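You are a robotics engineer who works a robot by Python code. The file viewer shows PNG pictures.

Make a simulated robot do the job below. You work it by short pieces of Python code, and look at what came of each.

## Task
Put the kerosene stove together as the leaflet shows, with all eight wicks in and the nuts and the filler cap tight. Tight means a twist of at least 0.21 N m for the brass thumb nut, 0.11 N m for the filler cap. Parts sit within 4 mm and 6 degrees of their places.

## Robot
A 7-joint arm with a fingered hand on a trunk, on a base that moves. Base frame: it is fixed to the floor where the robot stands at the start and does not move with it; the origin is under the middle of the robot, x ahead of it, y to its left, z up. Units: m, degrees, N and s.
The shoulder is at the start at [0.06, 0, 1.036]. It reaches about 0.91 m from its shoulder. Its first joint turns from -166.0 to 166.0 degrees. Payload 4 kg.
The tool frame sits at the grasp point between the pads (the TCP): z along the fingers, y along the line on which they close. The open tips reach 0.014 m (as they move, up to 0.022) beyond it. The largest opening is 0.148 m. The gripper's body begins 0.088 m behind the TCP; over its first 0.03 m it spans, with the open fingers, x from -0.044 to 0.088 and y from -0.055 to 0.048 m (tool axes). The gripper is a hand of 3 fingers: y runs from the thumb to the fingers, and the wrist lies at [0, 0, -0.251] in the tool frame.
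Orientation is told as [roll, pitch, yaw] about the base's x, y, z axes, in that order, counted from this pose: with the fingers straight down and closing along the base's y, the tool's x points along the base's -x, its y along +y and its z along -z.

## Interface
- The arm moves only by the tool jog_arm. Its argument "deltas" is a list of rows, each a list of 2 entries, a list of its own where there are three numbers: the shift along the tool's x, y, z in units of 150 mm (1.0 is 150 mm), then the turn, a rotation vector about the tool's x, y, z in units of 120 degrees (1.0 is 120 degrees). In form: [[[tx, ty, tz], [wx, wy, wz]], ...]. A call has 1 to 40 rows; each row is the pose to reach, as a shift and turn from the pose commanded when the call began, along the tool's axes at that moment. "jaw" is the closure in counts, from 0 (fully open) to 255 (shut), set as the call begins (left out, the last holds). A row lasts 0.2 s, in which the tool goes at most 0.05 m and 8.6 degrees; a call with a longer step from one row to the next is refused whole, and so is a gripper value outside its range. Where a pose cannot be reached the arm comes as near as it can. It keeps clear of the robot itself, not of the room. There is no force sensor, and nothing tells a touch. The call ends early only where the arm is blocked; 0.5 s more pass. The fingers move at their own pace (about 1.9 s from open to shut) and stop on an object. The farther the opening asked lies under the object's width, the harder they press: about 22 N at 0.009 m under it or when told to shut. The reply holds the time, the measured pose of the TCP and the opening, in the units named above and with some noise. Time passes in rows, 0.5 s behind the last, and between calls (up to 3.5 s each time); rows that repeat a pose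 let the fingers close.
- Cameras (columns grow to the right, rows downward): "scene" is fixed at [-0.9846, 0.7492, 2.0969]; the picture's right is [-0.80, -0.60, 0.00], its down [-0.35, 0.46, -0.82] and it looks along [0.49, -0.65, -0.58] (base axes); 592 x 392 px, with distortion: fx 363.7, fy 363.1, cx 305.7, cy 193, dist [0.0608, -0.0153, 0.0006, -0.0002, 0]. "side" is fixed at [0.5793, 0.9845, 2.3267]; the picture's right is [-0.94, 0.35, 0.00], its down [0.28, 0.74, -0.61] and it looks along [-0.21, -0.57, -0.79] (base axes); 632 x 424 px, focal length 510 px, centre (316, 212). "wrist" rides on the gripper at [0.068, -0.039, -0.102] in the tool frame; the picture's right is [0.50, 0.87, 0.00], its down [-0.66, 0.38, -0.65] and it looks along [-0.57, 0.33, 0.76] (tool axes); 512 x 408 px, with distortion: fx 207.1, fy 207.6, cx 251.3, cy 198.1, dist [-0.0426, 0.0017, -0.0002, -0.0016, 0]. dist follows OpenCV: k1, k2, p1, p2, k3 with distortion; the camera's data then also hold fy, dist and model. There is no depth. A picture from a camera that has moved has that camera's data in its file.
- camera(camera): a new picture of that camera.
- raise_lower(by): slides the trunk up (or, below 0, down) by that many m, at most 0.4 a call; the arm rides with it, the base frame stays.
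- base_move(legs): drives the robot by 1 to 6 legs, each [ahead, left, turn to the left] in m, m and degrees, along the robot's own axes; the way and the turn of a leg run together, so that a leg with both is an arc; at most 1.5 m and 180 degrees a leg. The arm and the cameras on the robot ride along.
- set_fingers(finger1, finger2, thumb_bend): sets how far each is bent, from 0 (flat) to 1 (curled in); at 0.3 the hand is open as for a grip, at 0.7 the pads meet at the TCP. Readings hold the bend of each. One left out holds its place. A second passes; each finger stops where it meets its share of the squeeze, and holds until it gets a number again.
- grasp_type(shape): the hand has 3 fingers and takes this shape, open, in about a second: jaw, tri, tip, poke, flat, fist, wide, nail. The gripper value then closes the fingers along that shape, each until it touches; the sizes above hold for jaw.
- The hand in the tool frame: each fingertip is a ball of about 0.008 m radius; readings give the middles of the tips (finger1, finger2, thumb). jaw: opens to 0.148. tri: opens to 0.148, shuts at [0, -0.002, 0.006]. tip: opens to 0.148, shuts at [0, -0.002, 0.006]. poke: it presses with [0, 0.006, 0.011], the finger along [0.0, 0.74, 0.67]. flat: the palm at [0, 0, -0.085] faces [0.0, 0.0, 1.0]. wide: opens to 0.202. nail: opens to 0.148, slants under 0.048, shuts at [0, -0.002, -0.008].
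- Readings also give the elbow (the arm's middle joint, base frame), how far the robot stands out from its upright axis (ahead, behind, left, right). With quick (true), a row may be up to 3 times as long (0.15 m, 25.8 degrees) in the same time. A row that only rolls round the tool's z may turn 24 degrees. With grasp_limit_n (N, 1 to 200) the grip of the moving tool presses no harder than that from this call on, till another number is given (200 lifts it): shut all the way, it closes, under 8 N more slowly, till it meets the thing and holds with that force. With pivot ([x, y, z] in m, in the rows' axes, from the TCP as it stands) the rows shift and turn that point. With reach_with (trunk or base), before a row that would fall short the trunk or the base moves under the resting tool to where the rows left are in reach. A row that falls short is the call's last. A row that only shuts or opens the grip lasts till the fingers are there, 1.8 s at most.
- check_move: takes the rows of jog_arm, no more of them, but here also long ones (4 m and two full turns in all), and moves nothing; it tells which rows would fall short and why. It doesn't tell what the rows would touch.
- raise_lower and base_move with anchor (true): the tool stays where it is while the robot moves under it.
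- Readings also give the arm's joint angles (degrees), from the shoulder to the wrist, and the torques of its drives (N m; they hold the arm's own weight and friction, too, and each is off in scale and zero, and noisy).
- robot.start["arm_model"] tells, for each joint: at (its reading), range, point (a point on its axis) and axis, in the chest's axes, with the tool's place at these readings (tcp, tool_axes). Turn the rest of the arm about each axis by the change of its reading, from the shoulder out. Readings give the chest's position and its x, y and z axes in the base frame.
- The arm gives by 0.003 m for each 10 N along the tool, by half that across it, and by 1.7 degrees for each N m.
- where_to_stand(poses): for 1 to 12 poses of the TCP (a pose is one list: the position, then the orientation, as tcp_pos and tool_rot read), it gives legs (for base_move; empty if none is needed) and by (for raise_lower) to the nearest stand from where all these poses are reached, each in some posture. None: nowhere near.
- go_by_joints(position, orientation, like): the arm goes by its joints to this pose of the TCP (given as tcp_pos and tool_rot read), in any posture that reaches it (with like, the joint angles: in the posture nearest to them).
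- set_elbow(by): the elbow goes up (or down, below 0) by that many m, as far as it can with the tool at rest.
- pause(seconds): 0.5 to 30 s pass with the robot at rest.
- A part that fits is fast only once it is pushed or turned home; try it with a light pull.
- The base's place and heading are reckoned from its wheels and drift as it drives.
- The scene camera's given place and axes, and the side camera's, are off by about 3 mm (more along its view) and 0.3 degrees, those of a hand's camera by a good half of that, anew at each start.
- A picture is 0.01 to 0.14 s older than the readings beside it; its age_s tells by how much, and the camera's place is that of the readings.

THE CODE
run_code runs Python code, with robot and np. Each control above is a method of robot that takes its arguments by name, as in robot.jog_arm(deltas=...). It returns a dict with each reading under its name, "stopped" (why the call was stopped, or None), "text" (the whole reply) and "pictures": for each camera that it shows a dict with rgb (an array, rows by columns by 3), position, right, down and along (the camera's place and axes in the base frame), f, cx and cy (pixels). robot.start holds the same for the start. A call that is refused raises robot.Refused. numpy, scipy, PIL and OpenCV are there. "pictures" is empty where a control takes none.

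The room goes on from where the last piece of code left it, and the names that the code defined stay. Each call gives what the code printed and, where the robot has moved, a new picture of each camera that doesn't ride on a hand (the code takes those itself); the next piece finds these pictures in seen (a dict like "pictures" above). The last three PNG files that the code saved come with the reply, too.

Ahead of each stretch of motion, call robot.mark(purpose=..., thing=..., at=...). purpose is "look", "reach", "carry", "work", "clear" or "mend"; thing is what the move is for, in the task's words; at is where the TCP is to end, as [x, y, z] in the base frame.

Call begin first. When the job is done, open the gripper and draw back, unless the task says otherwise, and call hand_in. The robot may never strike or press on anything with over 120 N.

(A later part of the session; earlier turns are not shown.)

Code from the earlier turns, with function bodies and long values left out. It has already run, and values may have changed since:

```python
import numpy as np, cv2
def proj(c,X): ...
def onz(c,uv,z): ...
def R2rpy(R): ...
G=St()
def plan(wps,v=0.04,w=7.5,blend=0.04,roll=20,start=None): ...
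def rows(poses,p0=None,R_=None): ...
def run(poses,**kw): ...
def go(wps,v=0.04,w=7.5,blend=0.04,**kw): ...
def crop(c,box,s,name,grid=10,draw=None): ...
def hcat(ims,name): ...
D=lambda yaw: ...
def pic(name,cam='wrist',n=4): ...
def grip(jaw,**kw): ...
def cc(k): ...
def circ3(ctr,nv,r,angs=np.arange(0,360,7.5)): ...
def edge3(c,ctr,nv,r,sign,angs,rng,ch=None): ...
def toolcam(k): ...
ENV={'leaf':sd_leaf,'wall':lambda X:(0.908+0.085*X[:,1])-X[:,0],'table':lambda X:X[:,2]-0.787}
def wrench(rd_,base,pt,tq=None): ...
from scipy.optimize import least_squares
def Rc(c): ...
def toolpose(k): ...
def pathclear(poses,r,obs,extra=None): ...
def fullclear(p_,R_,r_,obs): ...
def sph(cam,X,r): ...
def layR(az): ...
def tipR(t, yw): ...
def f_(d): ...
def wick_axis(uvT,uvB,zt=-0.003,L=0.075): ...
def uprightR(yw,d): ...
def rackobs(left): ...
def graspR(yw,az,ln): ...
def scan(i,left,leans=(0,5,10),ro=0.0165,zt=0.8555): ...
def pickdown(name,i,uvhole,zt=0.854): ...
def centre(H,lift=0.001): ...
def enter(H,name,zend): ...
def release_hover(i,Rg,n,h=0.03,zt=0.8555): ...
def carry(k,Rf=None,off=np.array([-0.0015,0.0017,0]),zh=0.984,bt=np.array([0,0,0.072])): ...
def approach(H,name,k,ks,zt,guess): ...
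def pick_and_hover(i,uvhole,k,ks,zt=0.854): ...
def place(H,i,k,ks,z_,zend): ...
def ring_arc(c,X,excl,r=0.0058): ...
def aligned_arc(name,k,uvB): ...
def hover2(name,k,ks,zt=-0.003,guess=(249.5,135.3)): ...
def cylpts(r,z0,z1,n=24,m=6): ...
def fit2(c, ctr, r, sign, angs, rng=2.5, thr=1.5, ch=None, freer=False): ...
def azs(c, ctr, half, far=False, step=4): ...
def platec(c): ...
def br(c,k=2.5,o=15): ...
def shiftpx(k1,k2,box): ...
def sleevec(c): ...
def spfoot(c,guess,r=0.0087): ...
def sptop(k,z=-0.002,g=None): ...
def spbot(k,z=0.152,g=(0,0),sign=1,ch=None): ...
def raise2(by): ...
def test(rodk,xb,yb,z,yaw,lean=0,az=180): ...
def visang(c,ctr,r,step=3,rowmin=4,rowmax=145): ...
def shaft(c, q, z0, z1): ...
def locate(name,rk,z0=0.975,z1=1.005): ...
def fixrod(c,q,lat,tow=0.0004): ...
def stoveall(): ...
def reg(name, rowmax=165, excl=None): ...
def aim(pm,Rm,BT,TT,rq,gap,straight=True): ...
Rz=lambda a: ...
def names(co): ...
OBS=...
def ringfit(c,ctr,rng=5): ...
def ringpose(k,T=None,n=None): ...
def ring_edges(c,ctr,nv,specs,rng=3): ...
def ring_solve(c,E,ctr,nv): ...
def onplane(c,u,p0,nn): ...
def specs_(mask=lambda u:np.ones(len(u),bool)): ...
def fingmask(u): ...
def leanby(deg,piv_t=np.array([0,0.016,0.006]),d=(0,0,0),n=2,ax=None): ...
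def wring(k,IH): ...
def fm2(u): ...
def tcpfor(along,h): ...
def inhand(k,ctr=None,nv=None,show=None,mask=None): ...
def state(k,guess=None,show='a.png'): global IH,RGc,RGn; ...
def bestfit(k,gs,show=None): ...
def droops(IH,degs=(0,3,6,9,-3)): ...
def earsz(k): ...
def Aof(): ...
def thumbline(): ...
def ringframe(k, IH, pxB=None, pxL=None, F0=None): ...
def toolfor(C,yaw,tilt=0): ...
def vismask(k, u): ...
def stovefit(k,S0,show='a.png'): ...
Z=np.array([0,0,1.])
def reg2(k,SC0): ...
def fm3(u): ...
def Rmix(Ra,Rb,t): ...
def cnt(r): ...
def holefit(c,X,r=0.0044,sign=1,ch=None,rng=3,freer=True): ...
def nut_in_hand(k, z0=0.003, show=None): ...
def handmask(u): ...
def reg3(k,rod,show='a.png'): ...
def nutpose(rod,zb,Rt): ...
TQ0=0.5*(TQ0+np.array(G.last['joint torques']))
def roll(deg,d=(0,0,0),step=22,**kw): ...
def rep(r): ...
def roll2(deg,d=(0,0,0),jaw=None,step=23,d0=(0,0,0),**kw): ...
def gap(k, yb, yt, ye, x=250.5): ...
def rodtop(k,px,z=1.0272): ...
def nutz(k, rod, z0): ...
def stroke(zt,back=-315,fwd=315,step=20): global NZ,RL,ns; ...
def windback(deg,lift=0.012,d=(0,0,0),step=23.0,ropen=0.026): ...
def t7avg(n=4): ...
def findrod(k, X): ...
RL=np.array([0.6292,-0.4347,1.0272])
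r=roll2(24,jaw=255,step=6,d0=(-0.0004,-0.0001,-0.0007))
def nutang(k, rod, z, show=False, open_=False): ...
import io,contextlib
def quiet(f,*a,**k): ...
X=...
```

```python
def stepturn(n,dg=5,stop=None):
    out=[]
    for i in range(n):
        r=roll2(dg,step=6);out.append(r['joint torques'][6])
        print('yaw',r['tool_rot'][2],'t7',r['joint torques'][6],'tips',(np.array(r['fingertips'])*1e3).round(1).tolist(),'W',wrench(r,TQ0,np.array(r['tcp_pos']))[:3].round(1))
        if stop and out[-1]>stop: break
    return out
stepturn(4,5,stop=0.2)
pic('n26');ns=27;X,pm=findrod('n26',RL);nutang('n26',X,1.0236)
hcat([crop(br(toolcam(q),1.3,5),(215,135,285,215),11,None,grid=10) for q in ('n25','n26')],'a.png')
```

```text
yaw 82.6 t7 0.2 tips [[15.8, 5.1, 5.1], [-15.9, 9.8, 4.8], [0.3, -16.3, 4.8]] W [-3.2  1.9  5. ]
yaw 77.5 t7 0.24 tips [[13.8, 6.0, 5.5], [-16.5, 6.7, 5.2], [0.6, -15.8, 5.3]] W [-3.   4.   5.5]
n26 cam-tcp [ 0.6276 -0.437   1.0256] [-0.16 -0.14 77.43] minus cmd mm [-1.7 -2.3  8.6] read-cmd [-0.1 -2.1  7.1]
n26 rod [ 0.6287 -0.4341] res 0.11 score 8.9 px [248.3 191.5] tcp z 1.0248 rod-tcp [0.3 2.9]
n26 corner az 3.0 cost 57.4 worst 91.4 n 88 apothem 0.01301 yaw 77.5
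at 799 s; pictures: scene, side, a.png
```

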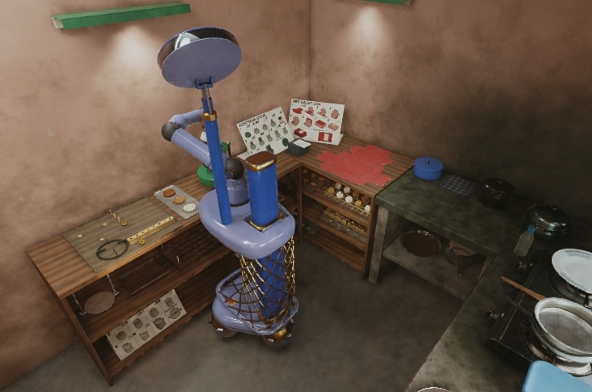

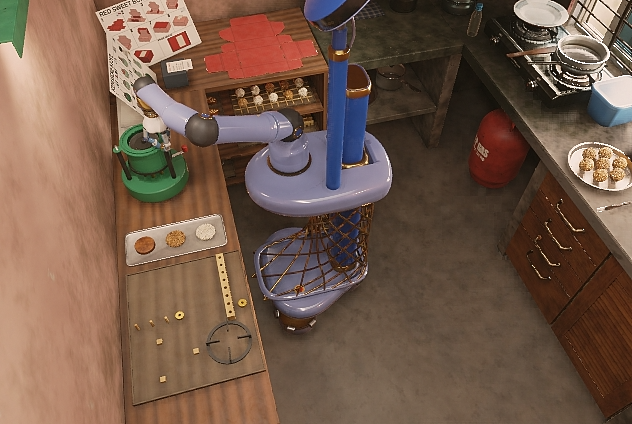

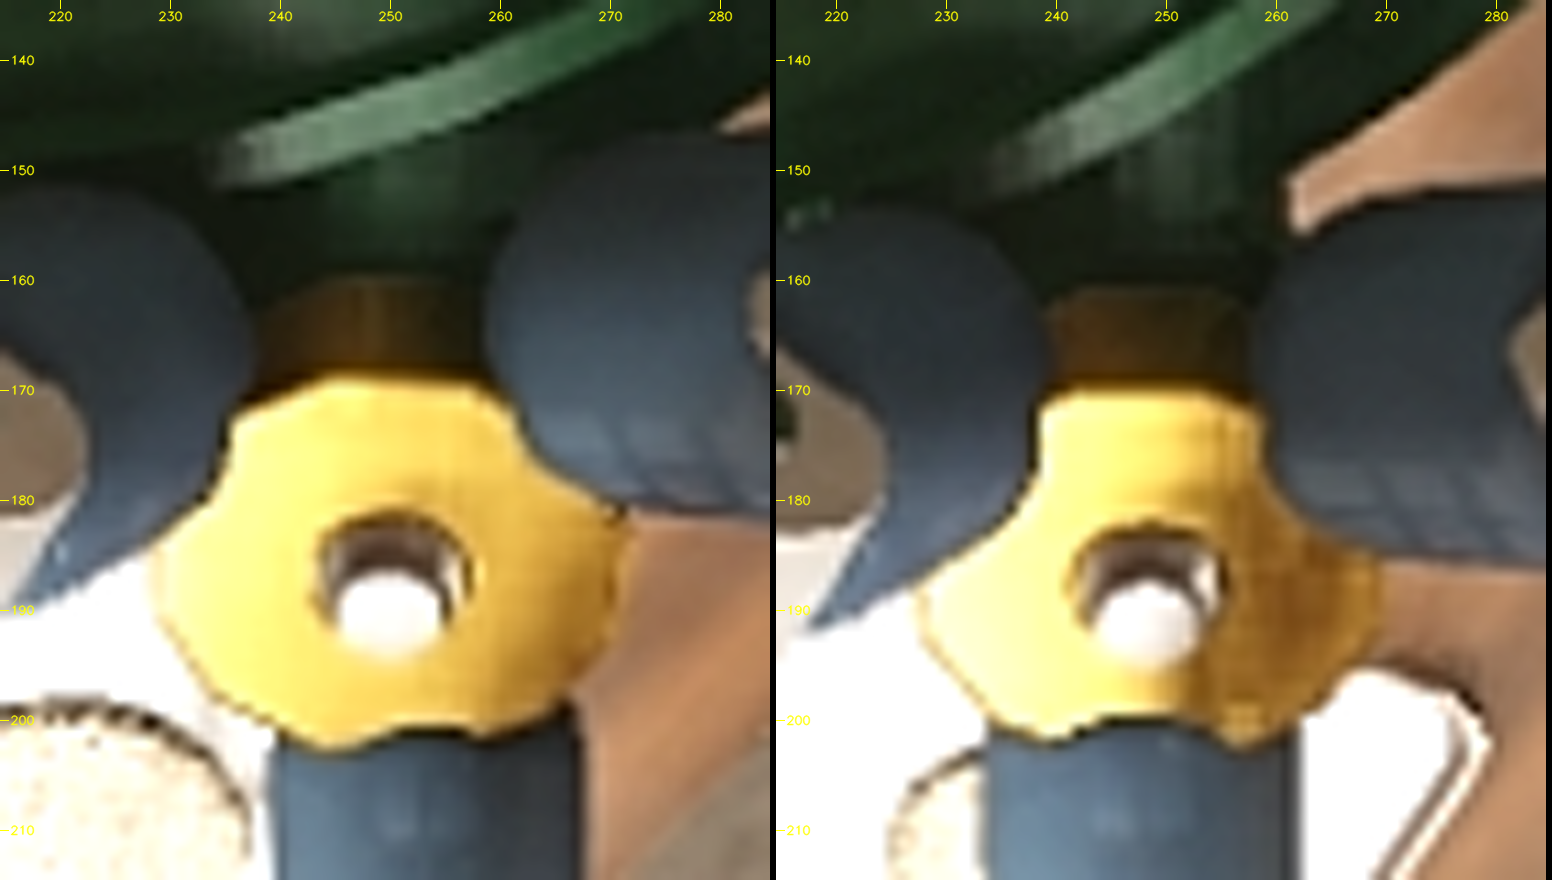

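```python
t7avg(2)
print(list(OBS.keys()) if isinstance(OBS,dict) else OBS); print(list(ENV.keys()) if isinstance(ENV,dict) else ENV)
print([k for k in G.pics.keys()][-40:])
for k in list(G.pics.keys())[-40:]:
    c=G.pics[k]
    if 'tool' in c: print(k,c['tool'][0].round(4),R2rpy(c['tool'][1]).round(1),c['read']['joint angles'],c['read']['robot x, y, heading'],((c['tool'][0]-c['cmd'][0])*1e3).round(1))
```

```text
t7 [0.22 0.22] mean 0.22 W [-2.99  4.13  5.86  0.01 -0.06 -0.28] tips [[13.8, 6.6, 5.4], [-16.2, 7.4, 5.2], [-0.3, -15.6, 4.6]] q7 119.8 yaw 77.5
['rack', 'mat', 'nut1', 'nut2', 'sup', 'nut3', 'ring', 'pr0', 'pr1', 'pr2', 'pr3', 'ear0', 'peg0', 'ear1', 'peg1', 'ear2', 'peg2']
['leaf', 'wall', 'table']
['u24', 'u25', 'u26', 'u27', 'u28', 'u29', 'u30', 'u31', 'u32', 'u33', 'u34', 's34', 'u35', 'u36', 'u37', 'u38', 'u39', 'u40', 'u41', 'u42', 'u43', 'u44', 'u45', 'u46', 'u47', 'u48', 'u49', 'u50', 'u51', 's13', 'n18', 'n19', 'n20', 'n20b', 'n21', 'n22', 'n23', 'n24', 'n25', 'n26']
u24 [0.7924 0.3922 0.7996] [ -5.5   0.1 174.5] [-50.8, 81.7, -45.1, 51.9, 58.3, 61.5, 99.0] [0.1847, 0.0848, -5.5] [ 5.6  6.2 10.4]
u25 [0.793  0.3917 0.815 ] [ -8.1  -0.3 175.1] [-50.4, 78.8, -43.6, 55.4, 59.4, 60.8, 95.4] [0.1846, 0.0848, -5.5] [ 6.2  6.  10.1]
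u26 [0.793  0.3917 0.8149] [ -8.   -0.3 175.1] [-50.3, 78.8, -43.7, 55.3, 59.4, 60.9, 95.5] [0.1846, 0.0848, -5.5] [ 6.3  6.  10. ]
u27 [0.7911 0.3921 0.8023] [-17.3   0.1 175.1] [-47.4, 75.9, -37.9, 63.2, 67.8, 55.2, 82.6] [0.1846, 0.0848, -5.5] [ 4.4  7.3 11.7]
u28 [0.7897 0.3919 0.7972] [ -2.5  -0.1 174.7] [-51.1, 83.2, -46.6, 48.5, 55.9, 63.9, 102.7] [0.1846, 0.0848, -5.5] [2.9 5.8 9.6]
u29 [0.7925 0.3925 0.7981] [ -2.6  -0.1 174.7] [-50.9, 83.4, -46.7, 48.1, 55.9, 64.1, 102.8] [0.1847, 0.0848, -5.5] [ 5.7  6.4 10.4]
u30 [0.7925 0.3922 0.7971] [ -2.9  -0.  174.8] [-51.0, 83.1, -46.5, 48.5, 56.1, 63.8, 102.3] [0.1846, 0.0847, -5.5] [5.7 6.2 9.5]
u31 [0.7925 0.3932 0.8025] [-14.7  -0.  175.1] [-47.9, 76.7, -38.5, 61.0, 64.4, 55.9, 86.8] [0.1846, 0.0848, -5.5] [ 5.8  8.8 11.3]
u32 [0.7916 0.3899 0.8073] [-25.7   0.1 175. ] [-43.0, 73.2, -32.2, 68.6, 74.7, 53.4, 71.2] [0.1847, 0.0848, -5.5] [ 5.1  7.4 11.2]
u33 [0.7913 0.3877 0.8271] [-25.9   0.  175.1] [-43.2, 70.8, -32.6, 70.0, 73.6, 54.4, 71.6] [0.1847, 0.0847, -5.5] [ 4.8  5.2 11. ]
u34 [0.7914 0.3878 0.8269] [-25.9  -0.  175.1] [-43.2, 70.9, -32.6, 69.9, 73.6, 54.5, 71.6] [0.1846, 0.0848, -5.5] [ 5.   5.3 10.8]
u35 [0.7921 0.3882 0.8411] [-27.5   0.  175.1] [-42.6, 68.6, -32.0, 71.8, 74.0, 54.9, 70.2] [0.1846, 0.0848, -5.5] [5.7 5.9 8.8]
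u36 [0.7909 0.396  0.8037] [-16.9  -0.2 174.9] [-47.2, 76.1, -37.1, 62.0, 65.9, 55.1, 84.6] [0.1846, 0.0848, -5.5] [ 3.8  7.  10. ]
u37 [0.7913 0.394  0.8025] [-32.5   0.3 174.8] [-38.9, 73.1, -26.9, 70.7, 80.6, 52.4, 62.3] [0.1846, 0.0848, -5.5] [6.  6.4 9.9]
u38 [0.7882 0.399  0.7998] [-29.2   0.  174.8] [-41.2, 73.9, -28.8, 69.0, 77.7, 51.9, 67.4] [0.1846, 0.0847, -5.5] [4.9 5.6 9.7]
u39 [0.7885 0.4026 0.7999] [-24.5   0.  174.8] [-44.1, 74.7, -31.9, 66.4, 73.3, 52.2, 74.5] [0.1846, 0.0848, -5.5] [ 4.9  6.4 10.5]
u40 [0.7901 0.4021 0.7996] [-24.2   0.4 174.8] [-44.4, 74.7, -32.1, 66.6, 73.1, 51.9, 74.6] [0.1846, 0.0848, -5.5] [ 6.5  5.9 10.2]
u41 [0.7874 0.4047 0.7956] [-37.2   0.4 175.1] [-37.0, 74.0, -23.9, 71.3, 85.2, 52.6, 56.4] [0.1846, 0.0847, -5.5] [ 5.6  6.3 11.6]
u42 [0.7875 0.4053 0.7975] [-37.5   0.5 175.1] [-36.9, 73.9, -23.8, 71.3, 85.3, 52.7, 56.4] [0.1847, 0.0847, -5.5] [ 5.7  6.9 13.5]
u43 [0.7868 0.4045 0.8162] [-37.4   0.1 174.9] [-37.3, 71.2, -24.2, 73.1, 83.7, 53.5, 57.7] [0.1846, 0.0848, -5.5] [ 5.   7.  10.1]
u44 [0.7873 0.4026 0.8369] [-39.2   0.3 175.1] [-36.4, 68.6, -23.6, 75.3, 84.0, 54.6, 56.2] [0.1846, 0.0848, -5.5] [ 5.6  6.6 10.7]
u45 [0.7874 0.4025 0.8368] [-39.2   0.3 175.1] [-36.4, 68.6, -23.6, 75.3, 84.0, 54.6, 56.2] [0.1846, 0.0848, -5.5] [ 5.7  6.5 10.6]
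u46 [ 0.7202 -0.156   1.096 ] [-37.    2.3 162.2] [12.8, 50.2, -45.3, 68.3, 62.0, 99.5, 44.1] [0.1846, 0.0848, -5.5] [-2.6  4.4  6.4]
u47 [ 0.6949 -0.4825  1.0966] [-36.9   2.4 162. ] [12.7, 50.1, -45.3, 68.5, 62.0, 99.3, 44.0] [0.1587, -0.2345, -5.2] [-2.6 -0.8  6.9]
u48 [ 0.7025 -0.4821  1.0465] [-29.2   2.  162. ] [8.0, 51.9, -46.5, 72.7, 59.5, 89.8, 42.7] [0.1588, -0.2341, -5.2] [-2.2 -0.3 10.7]
u49 [ 0.702  -0.4823  1.0293] [-28.    1.5 161.9] [7.6, 53.0, -46.2, 73.3, 59.3, 88.1, 42.4] [0.1588, -0.2341, -5.2] [-2.4 -0.3  9.5]
u50 [ 0.7037 -0.4814  1.0152] [-28.1   1.6 162. ] [7.9, 54.1, -45.5, 74.0, 59.8, 86.7, 41.4] [0.1588, -0.2341, -5.2] [-0.5  0.4 10.3]
u51 [ 0.6955 -0.5013  1.0441] [-27.8   1.6 162. ] [9.8, 53.3, -47.5, 70.0, 59.0, 91.2, 42.5] [0.1587, -0.2341, -5.2] [-2.9 -0.4  9.2]
n18 [ 0.6301 -0.4339  1.0258] [-0.1  0.  44.9] [-32.6, 66.1, -89.7, 102.3, 66.6, 84.6, 151.0] [0.1588, -0.2341, -5.2] [-0.7  1.2  6.9]
n19 [ 0.6292 -0.4352  1.0288] [-0.2 -0.  -0.1] [-4.7, 28.1, -31.6, 102.4, 17.6, 54.5, -129.8] [0.1588, -0.2341, -5.2] [-1.6 -0.   8.4]
n20 [ 0.627  -0.4363  1.0276] [-0.1 -0.2 44.8] [-32.5, 66.1, -89.9, 102.5, 66.8, 84.8, 150.8] [0.1587, -0.2341, -5.2] [-4.  -1.2  8.2]
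n20b [ 0.627  -0.4363  1.0276] [-0.1 -0.2 44.8] [-32.5, 66.1, -89.9, 102.5, 66.8, 84.8, 150.8] [0.1587, -0.2341, -5.2] [-4.  -1.2  8.2]
n21 [ 0.6288 -0.4351  1.0279] [-0.1  0.1  0.4] [-5.2, 28.6, -32.4, 102.1, 18.2, 54.7, -130.5] [0.1588, -0.2341, -5.2] [-2.2  0.   9. ]
n22 [ 0.6285 -0.4353  1.026 ] [ 0.2 -0.2 45.2] [-32.5, 65.8, -89.5, 102.5, 66.4, 84.6, 150.6] [0.1588, -0.2341, -5.3] [-1.3 -0.6  8. ]
n23 [ 0.6274 -0.4361  1.025 ] [ 0.1 -0.  33.4] [-32.3, 67.7, -90.8, 102.5, 68.0, 86.0, 161.6] [0.1587, -0.2341, -5.2] [-2.3 -1.4  7. ]
n24 [ 0.6276 -0.4341  1.0257] [  0.   -0.4 110.9] [-31.7, 57.7, -81.9, 102.4, 59.2, 77.0, 88.8] [0.1588, -0.2341, -5.2] [-2.2  0.6  8. ]
n25 [ 0.6281 -0.4367  1.0258] [-0.1 -0.2 87.2] [-31.8, 60.2, -84.2, 102.6, 61.8, 79.0, 110.8] [0.1588, -0.2341, -5.2] [-1.2 -1.9  8.8]
n26 [ 0.6276 -0.437   1.0256] [-0.2 -0.1 77.4] [-32.2, 61.9, -85.9, 102.7, 63.3, 80.5, 119.8] [0.1588, -0.2341, -5.2] [-1.7 -2.3  8.6]
at 800 s; pictures: scene, side
```

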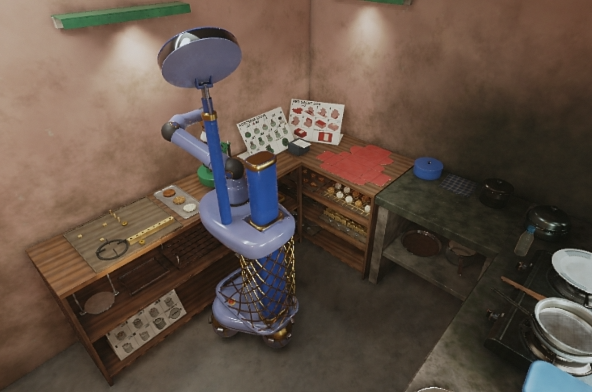

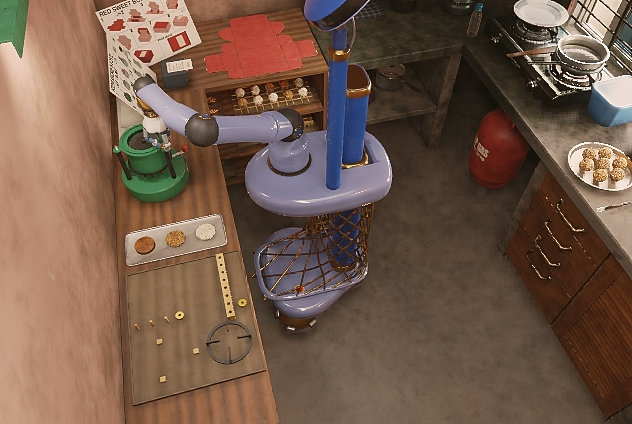

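```python
for k in ['n%d'%i for i in range(0,10)]:
    c=G.pics.get(k)
    if c is not None and 'tool' in c: print(k,c['tool'][0].round(4),R2rpy(c['tool'][1]).round(1),c['read']['joint angles'],c['read']['robot x, y, heading'],((c['tool'][0]-c['cmd'][0])*1e3).round(1),c['read']['chest position'])
hcat([crop(br(cc(q),1.2,5),(60,0,460,330),2.4,None,grid=20) for q in ('n1','n2')],'a.png')
```

```text
n0 [ 0.6849 -0.5643  0.9689] [ 12.8   1.2 -11. ] [14.8, 53.5, -30.4, 65.9, 35.7, 76.3, -131.7] [0.1431, -0.27, -4.9] [ 1.3 -2.6 -0. ] [0.1411, -0.2721, 1.1345]
n1 [0.5272 0.062  0.851 ] [  0.8   0.4 -95. ] [-69.5, 45.9, -23.9, 111.4, 35.8, 29.2, 19.9] [0.1588, -0.2341, -5.2] [5.2 2.  9. ] [0.1594, -0.2339, 1.157]
n2 [0.5185 0.0591 0.8062] [ -0.2   0.  -94.5] [-65.8, 51.4, -19.0, 110.5, 38.2, 24.6, 17.0] [0.1587, -0.2341, -5.2] [3.5 2.9 9.9] [0.159, -0.2339, 1.157]
n3 [0.5204 0.0576 0.8059] [ -0.3   0.  -94.5] [-65.5, 51.6, -18.9, 110.3, 38.2, 24.6, 16.8] [0.1588, -0.2341, -5.2] [ 4.9  1.4 10.4] [0.1594, -0.2338, 1.1569]
n4 [ 0.6424 -0.4515  1.06  ] [-0.  -0.7  7.5] [-1.3, 27.8, -29.9, 95.9, 16.2, 60.0, -136.9] [0.1587, -0.2341, -5.2] [-2.3 -0.6  7.5] [0.1582, -0.234, 1.1574]
n5 [ 0.6446 -0.4512  1.0376] [ 0.1 -0.1  8. ] [-0.5, 30.2, -28.8, 96.5, 16.9, 57.7, -137.7] [0.1588, -0.2341, -5.2] [-1.2  0.2  9. ] [0.1582, -0.234, 1.1574]
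n6 [ 0.6463 -0.4511  1.028 ] [ 0.  -0.3  8. ] [-0.1, 30.9, -28.2, 97.1, 17.4, 56.3, -138.0] [0.1588, -0.2341, -5.2] [ 1.   0.8 11.5] [0.1579, -0.2335, 1.1576]
n7 [ 0.6449 -0.4509  1.028 ] [  -0.2    0.4 -141.8] [-21.1, 43.8, -61.9, 97.2, 42.4, 65.8, -6.8] [0.1587, -0.2341, -5.2] [-1.4  0.2 11.4] [0.1584, -0.2333, 1.1566]
n8 [ 0.6445 -0.4499  1.0265] [-0.2 -0.1 53. ] [-28.7, 65.3, -87.0, 97.5, 65.9, 84.2, 144.6] [0.1588, -0.2341, -5.2] [-1.3  0.7  9.9] [0.1585, -0.2337, 1.1558]
n9 [ 0.644  -0.4503  1.0253] [ 0.2 -0.1 -1.9] [-1.7, 31.4, -30.5, 97.6, 18.9, 56.3, -129.4] [0.1587, -0.2341, -5.2] [-1.8  0.3  8.8] [0.1596, -0.2341, 1.157]
at 800 s; pictures: a.png
```

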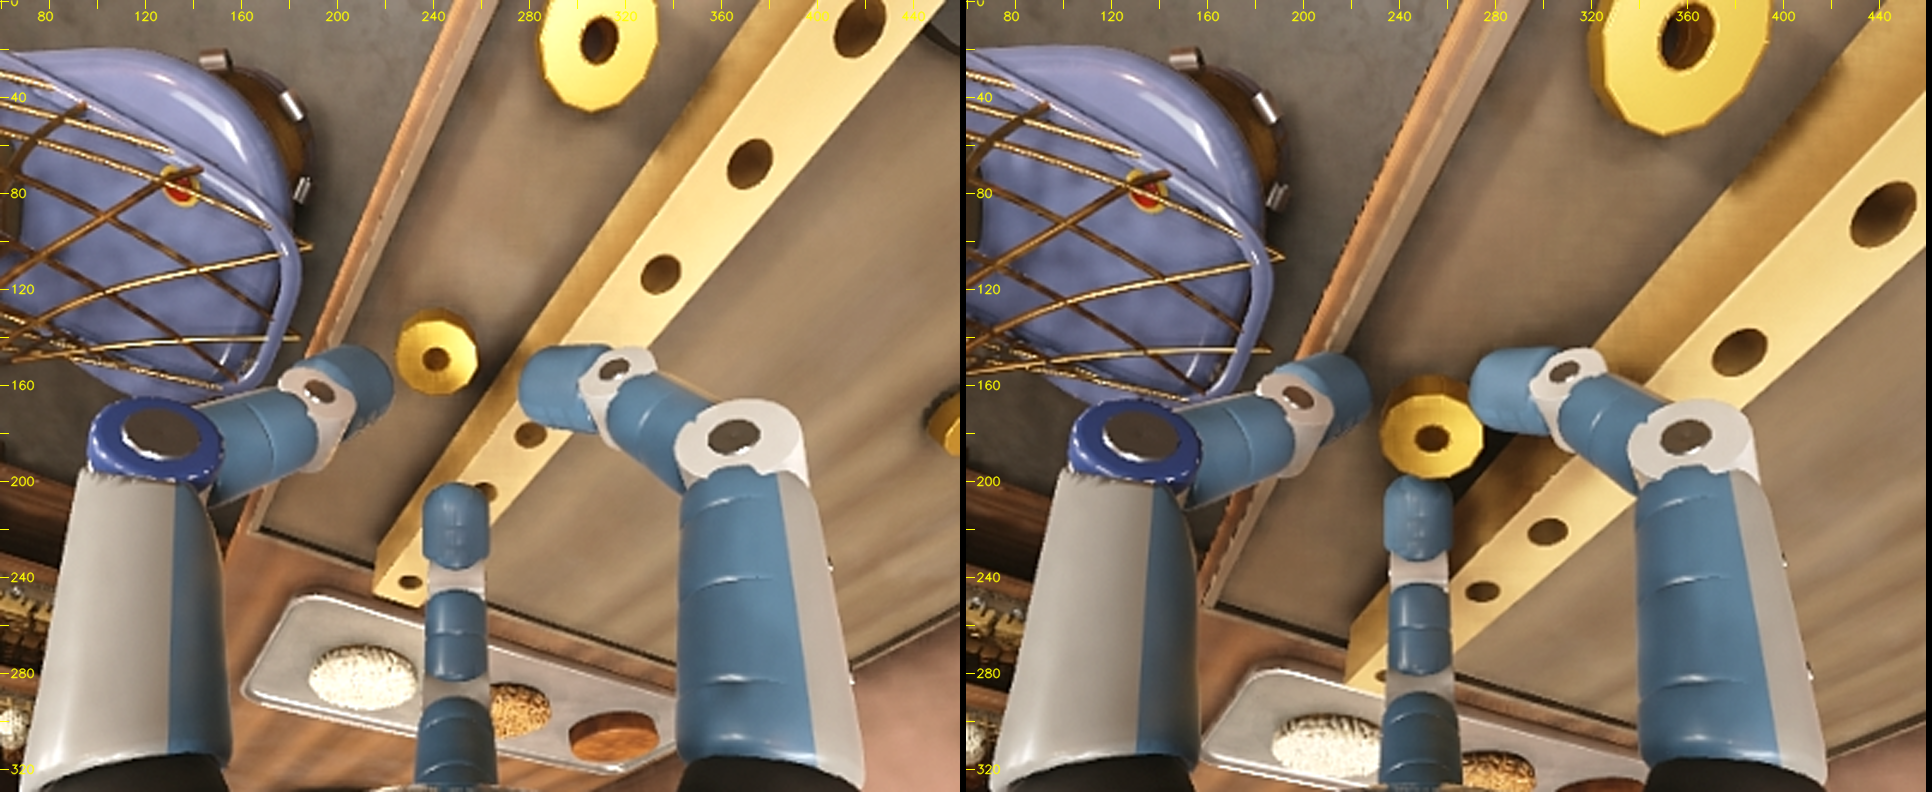

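```python
N2=np.array([0.5225,0.153,0.803])
p=G.p.copy();y0=R2rpy(G.R)[2]
wps=[(p+[0,0,0.03],G.R.copy()),(np.array([0.60,-0.33,1.08]),D(y0+35)),(np.array([0.55,-0.08,1.03]),D(y0+115)),(np.array([0.519,0.151,0.90]),D(-94.4)),(np.array([0.5175,0.151,0.838]),D(-94.4))]
ps=plan(wps,v=[0.015,0.04,0.045,0.045,0.025],w=8,blend=[0.012,0.06,0.08,0.04])
print(len(ps));print(robot.check_move(deltas=rows(ps[:40]))['text'][:600])
robot.mark(purpose='reach',thing='brass thumb nut',at=[0.5215,0.153,0.847])
r=run(ps,jaw=cnt(0.023),grasp_limit_n=12);rep(r)
pic('m1')
crop(br(cc('m1'),1.2,5),(150,80,360,260),5,'a.png',grid=10,draw=[(circ3(N2,Z,0.0135),),(circ3(N2,Z,0.00455),)]);
```

```text
29
would fall short: row 25 (row 25: joint 7 at its end (1 is at the shoulder); short by 0.016 m and 197.0 degrees; another posture of the arm reaches the last pose; with reach_with the robot looks for a place from which the rows are in reach)
fingertips at the last pose, as now bent (base frame): [[0.532, 0.166, 0.842], [0.53, 0.136, 0.842], [0.508, 0.154, 0.842]]
q7 16.1 t7 -0.1 tcp [0.5229, 0.1541, 0.8468] yaw -95.0 W [-0.1 -1.8  4.3] tips [[19.7, 11.9, 6.0], [-19.0, 11.7, 6.5], [0.4, -23.1, 4.5]]
m1 cam-tcp [0.5233 0.1528 0.8468] [  0.41   0.51 -94.96] minus cmd mm [5.8 1.8 8.8] read-cmd [5.4 3.1 8.8]
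at 807 s; pictures: scene, side, a.png
```

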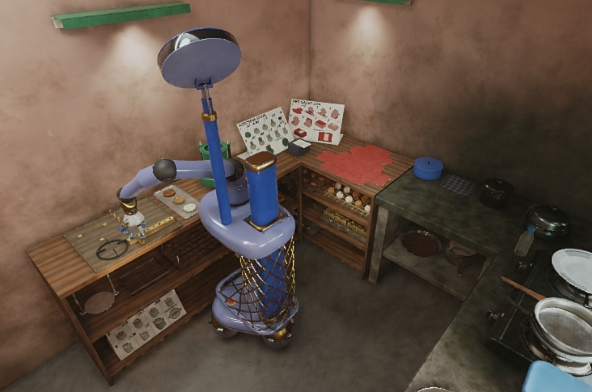

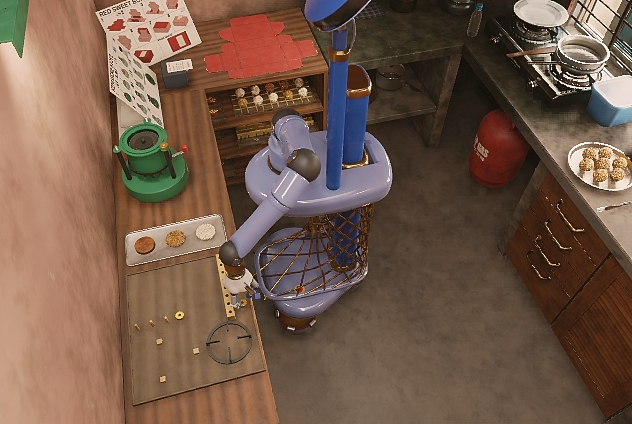

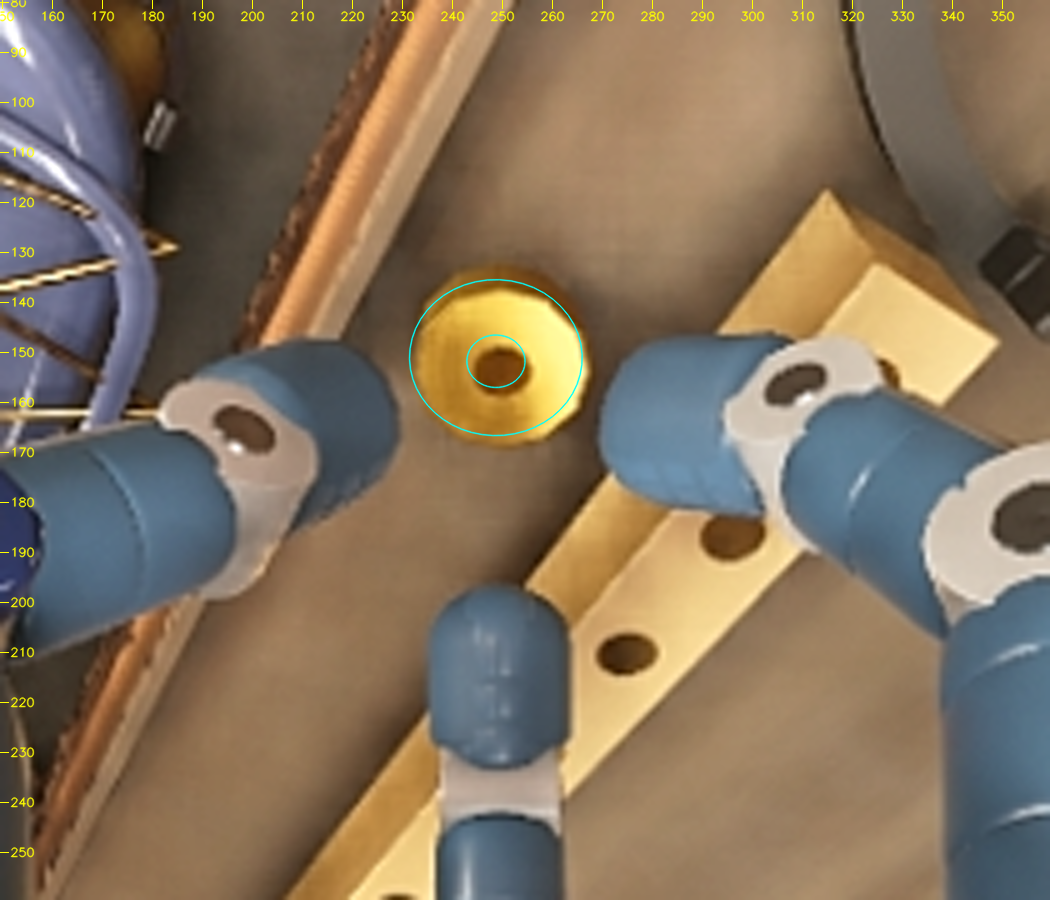

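```python
c=cc('m1');pm,Rm=toolpose('m1')
for z in (0.801,0.803,0.805):
    X=onz(c,(250,153.8),z);s=fit2(c,X,0.00455,1,np.arange(0,360,10.),rng=2,thr=3,freer=True);s2=fit2(c,s[0],0.0133,0,np.arange(0,360,5.),rng=1.5,thr=3,freer=True)
    print(z,s[:4],s2[:4])
for px,z in (((240.5,100),0.789),((219,145),0.789),((236.5,100),0.794),((215,145),0.794),((232,100),0.794)): print(px,onz(c,px,z).round(4))
for px,z in (((315,117),0.789),((293,146),0.789),((255,197),0.789),((324,132),0.816),((264,211),0.816)): print('rack',px,onz(c,px,z).round(4))
print(pm)
# same for nut 1's grasp
c=cc('n2');print(toolpose('n2')[0],onz(c,(253.8,182),0.803))
for px,z in (((233,100),0.789),((228,100),0.794)): print(px,onz(c,px,z).round(4))
```

```text
0.801 (array([0.5246, 0.1508, 0.801 ]), np.float64(0.0044935714559642655), 36, np.float64(0.09)) (array([0.5245, 0.1508, 0.801 ]), np.float64(0.013514154629185508), 72, np.float64(0.18))
0.803 (array([0.5241, 0.1518, 0.803 ]), np.float64(0.004443085512382827), 36, np.float64(0.09)) (array([0.5241, 0.1518, 0.803 ]), np.float64(0.013331943881079509), 72, np.float64(0.16))
0.805 (array([0.5236, 0.1527, 0.805 ]), np.float64(0.004375187333164508), 36, np.float64(0.09)) (array([0.5236, 0.1528, 0.805 ]), np.float64(0.013151804525885269), 72, np.float64(0.19))
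(240.5, 100) [0.5028 0.182  0.789 ]
(219, 145) [0.5004 0.1417 0.789 ]
(236.5, 100) [0.4998 0.1821 0.794 ]
(215, 145) [0.4972 0.1429 0.794 ]
(232, 100) [0.4969 0.1808 0.794 ]
rack (315, 117) [0.5598 0.195  0.789 ]
rack (293, 146) [0.5574 0.1669 0.789 ]
rack (255, 197) [0.5526 0.1027 0.789 ]
rack (324, 132) [0.5595 0.1942 0.816 ]
rack (264, 211) [0.5565 0.1116 0.816 ]
[0.5231 0.1535 0.8468]
[0.5198 0.0586 0.8056] [0.5215 0.0604 0.803 ]
(233, 100) [0.4918 0.0958 0.789 ]
(228, 100) [0.4893 0.0961 0.794 ]
at 807 s; pictures: none, as the robot has not moved
```

```python
N2=np.array([0.5241,0.1518,0.803])
tg=np.array([0.5246,0.1518,0.8058]);dv=tg-pm
robot.mark(purpose='reach',thing='brass thumb nut',at=tg.tolist())
r=go([(G.p+dv*[1,1,0.4],G.R),(G.p+dv-[0,0,0.0003],G.R)],v=[0.015,0.012],blend=0.005);rep(r)
pic('m2');c=cc('m2');pm,Rm=toolpose('m2');h=nut_in_hand('m2',z0=pm[2]-0.803)
crop(br(c,1.2,5),(180,120,320,240),7,'a.png',grid=10,draw=[(circ3(N2,Z,0.0135),),(circ3(N2,Z,0.00455),)]);
```

```text
q7 13.8 t7 -0.09 tcp [0.5255, 0.1523, 0.8069] yaw -94.9 W [ 0.7 -2.4  2.7] tips [[19.7, 11.9, 6.0], [-19.0, 11.7, 6.5], [-0.6, -22.3, 6.2]]
m2 cam-tcp [0.524  0.152  0.8073] [  0.35   0.64 -95.  ] minus cmd mm [ 5.   2.7 10.6] read-cmd [ 6.5  3.  10.2]
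m2 hole at z0 [-0.0005 -0.0015  0.0041] r 0.00457 px [247.8 181.3]
at 808 s; pictures: scene, side, a.png
```

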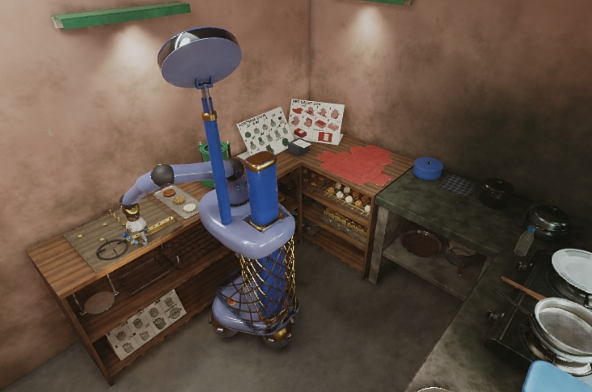

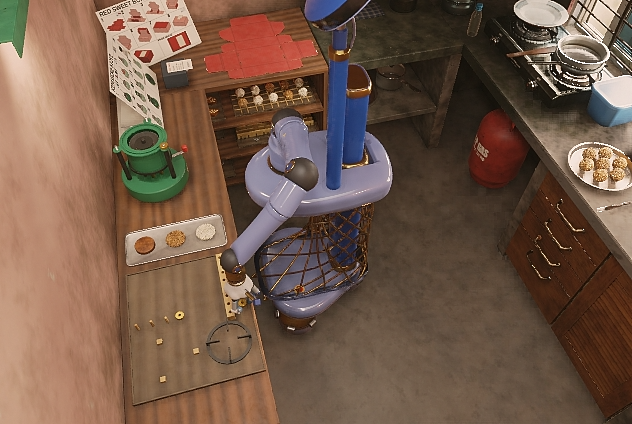

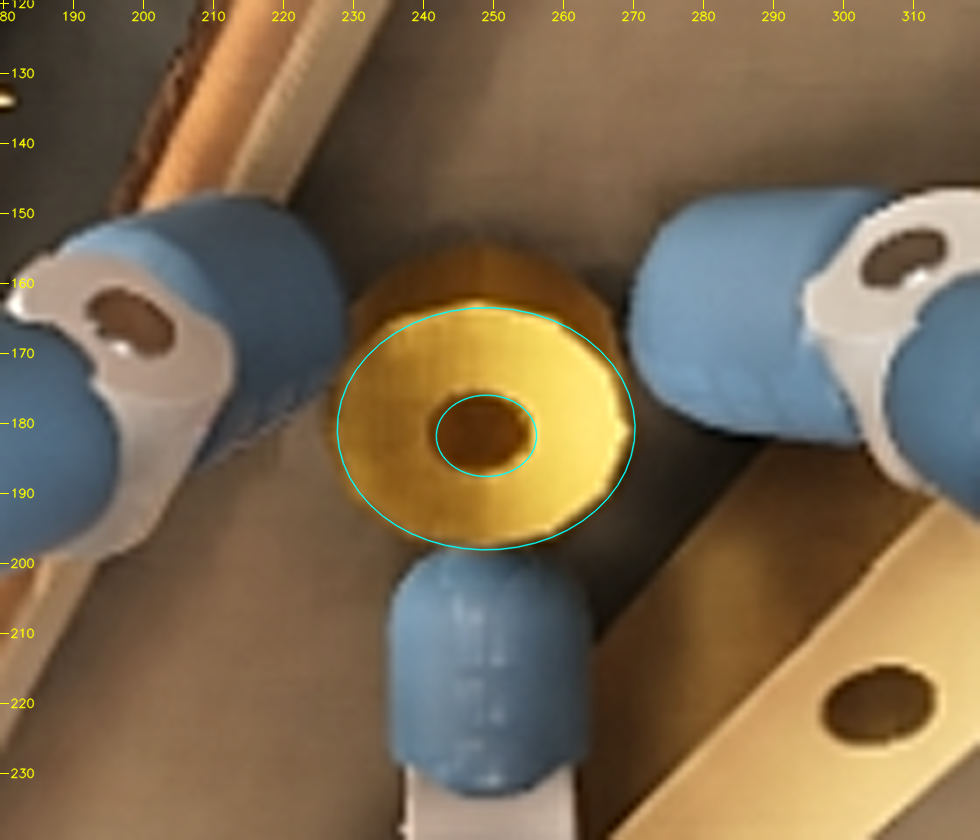

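```python
r=run([(G.p+[-0.0009,-0.0002,-0.002],G.R.copy())]);rep(r)
r=grip(250);rep(r)
pic('m3');h=nut_in_hand('m3',z0=0.0018,show='a.png')
c=cc('m3');print(toolpose('m3')[0])
```

```text
q7 13.7 t7 -0.11 tcp [0.5242, 0.1519, 0.8079] yaw -95.1 W [ 0.9 -2.9 -0.3] tips [[19.7, 11.9, 6.0], [-19.0, 11.7, 6.5], [-0.9, -22.1, 5.6]]
w 0.0244 [0.64, 0.65, 0.63] [[0.0173, 0.0085, 0.0046], [-0.0159, 0.0092, 0.005], [-0.0008, -0.0182, 0.0051]]
q7 13.7 t7 -0.09 tcp [0.5238, 0.1512, 0.8044] yaw -95.0 W [ 0.4 -2.3  3.5] tips [[17.3, 8.5, 4.6], [-15.9, 9.2, 5.0], [-0.8, -18.2, 5.1]]
m3 cam-tcp [0.5227 0.1508 0.8039] [  0.39   0.5  -94.98] minus cmd mm [4.6 1.7 9.2] read-cmd [5.7 2.1 9.7]
m3 hole at z0 [0.0001 0.0008 0.0018] r 0.00454 px [251.4 184.3]
[0.5233 0.151  0.8041]
at 810 s; pictures: scene, side, a.png
```

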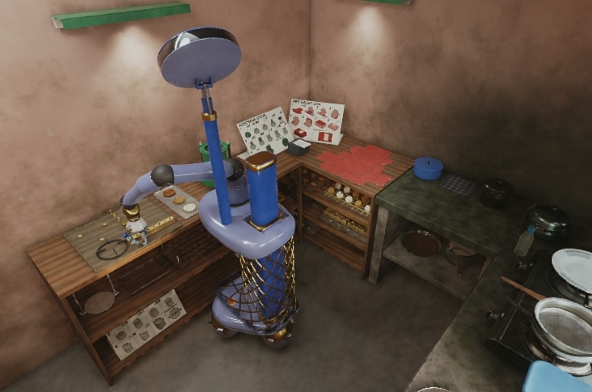

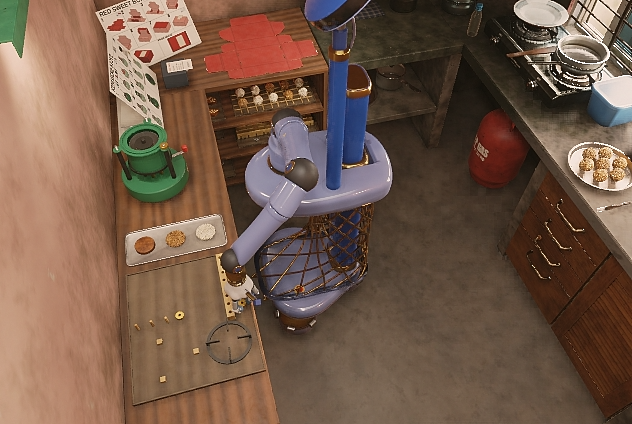

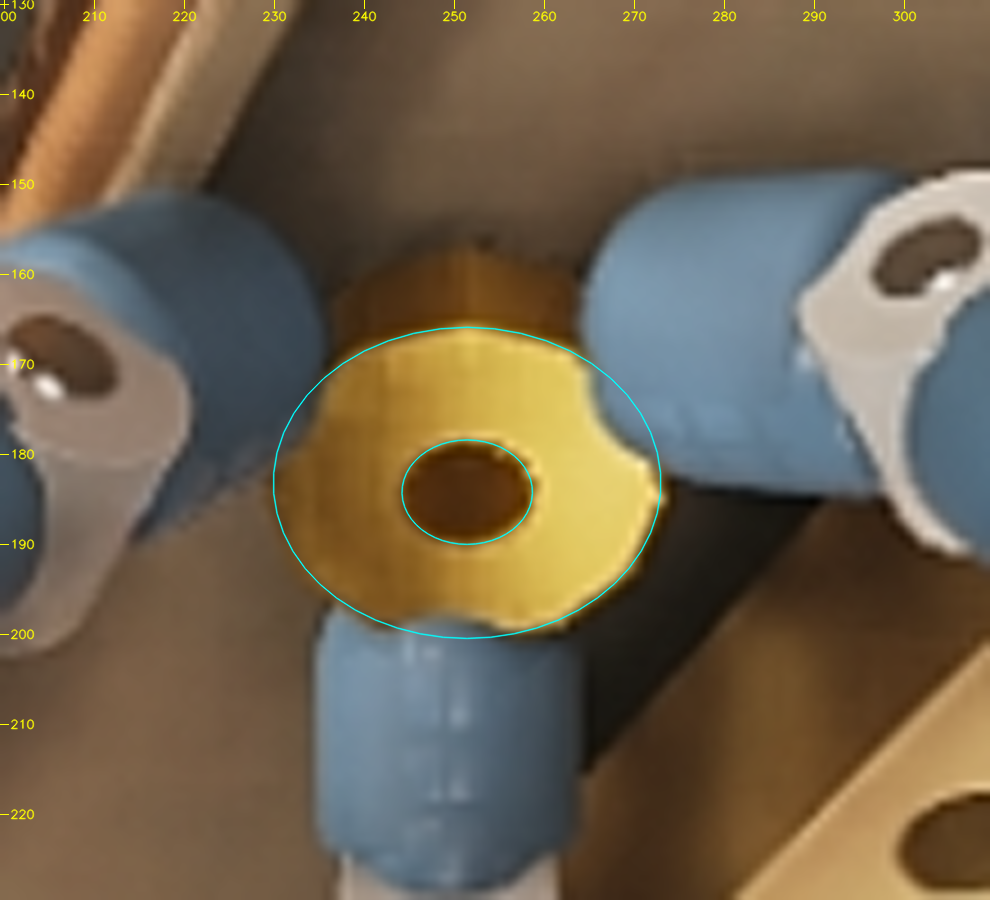

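```python
RR=np.array([0.6635,-0.6006,1.0272])
p=G.p.copy()
wps=[(p+[-0.001,0,0.07],G.R.copy()),(np.array([0.55,-0.05,1.04]),D(-62)),(np.array([0.62,-0.38,1.10]),D(-15)),(np.array([0.6655,-0.5995,1.085]),D(6)),(np.array([0.6655,-0.5995,1.052]),D(6))]
ps=plan(wps,v=[0.02,0.045,0.045,0.04,0.015],w=8,blend=[0.03,0.08,0.08,0.02])
print(len(ps));t=robot.check_move(deltas=rows(ps[:40]))['text'];print(t[:400])
print(pathclear(ps,0.0185,ENV))
if 'short' not in t.split('\n')[0] or 'no row' in t:
    robot.mark(purpose='carry',thing='brass thumb nut',at=[0.6635,-0.6006,1.06])
    r=run(ps);rep(r);pic('m4');h=nut_in_hand('m4',z0=0.0012);o=reg3('m4','rodR')
    crop(br(cc('m4'),1.3,5),(0,0,512,408),2.5,'b.png',grid=20)
```

```text
26
every row is in reach
fingertips at the last pose, as now bent (base frame): [[0.645, -0.593, 1.054], [0.678, -0.589, 1.054], [0.665, -0.618, 1.054]]
(-1.6, 'table', 'f1-d', array([0.518, 0.149, 0.8  ]))
q7 -152.9 t7 -0.09 tcp [0.6622, -0.6009, 1.0588] yaw 5.4 W [-0.5  0.1  3.9] tips [[16.0, 9.2, 5.4], [-15.9, 9.2, 5.0], [-0.8, -18.2, 5.1]]
m4 cam-tcp [ 0.6617 -0.6007  1.0586] [ 0.19 -0.75  5.43] minus cmd mm [-3.8 -1.2  6.6] read-cmd [-3.3 -1.4  6.8]
m4 hole at z0 [0.     0.0018 0.0012] r 0.00442 px [252.7 185.6]
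  ear [ 0.6626 -0.6022] (36, np.float64(0.15))
  rod by ring [ 0.6635 -0.6006  1.0272] tcp [ 0.6619 -0.6008  1.0587] [ 0.3  -0.72  5.42]
at 816 s; pictures: scene, side, a.png, b.png
```

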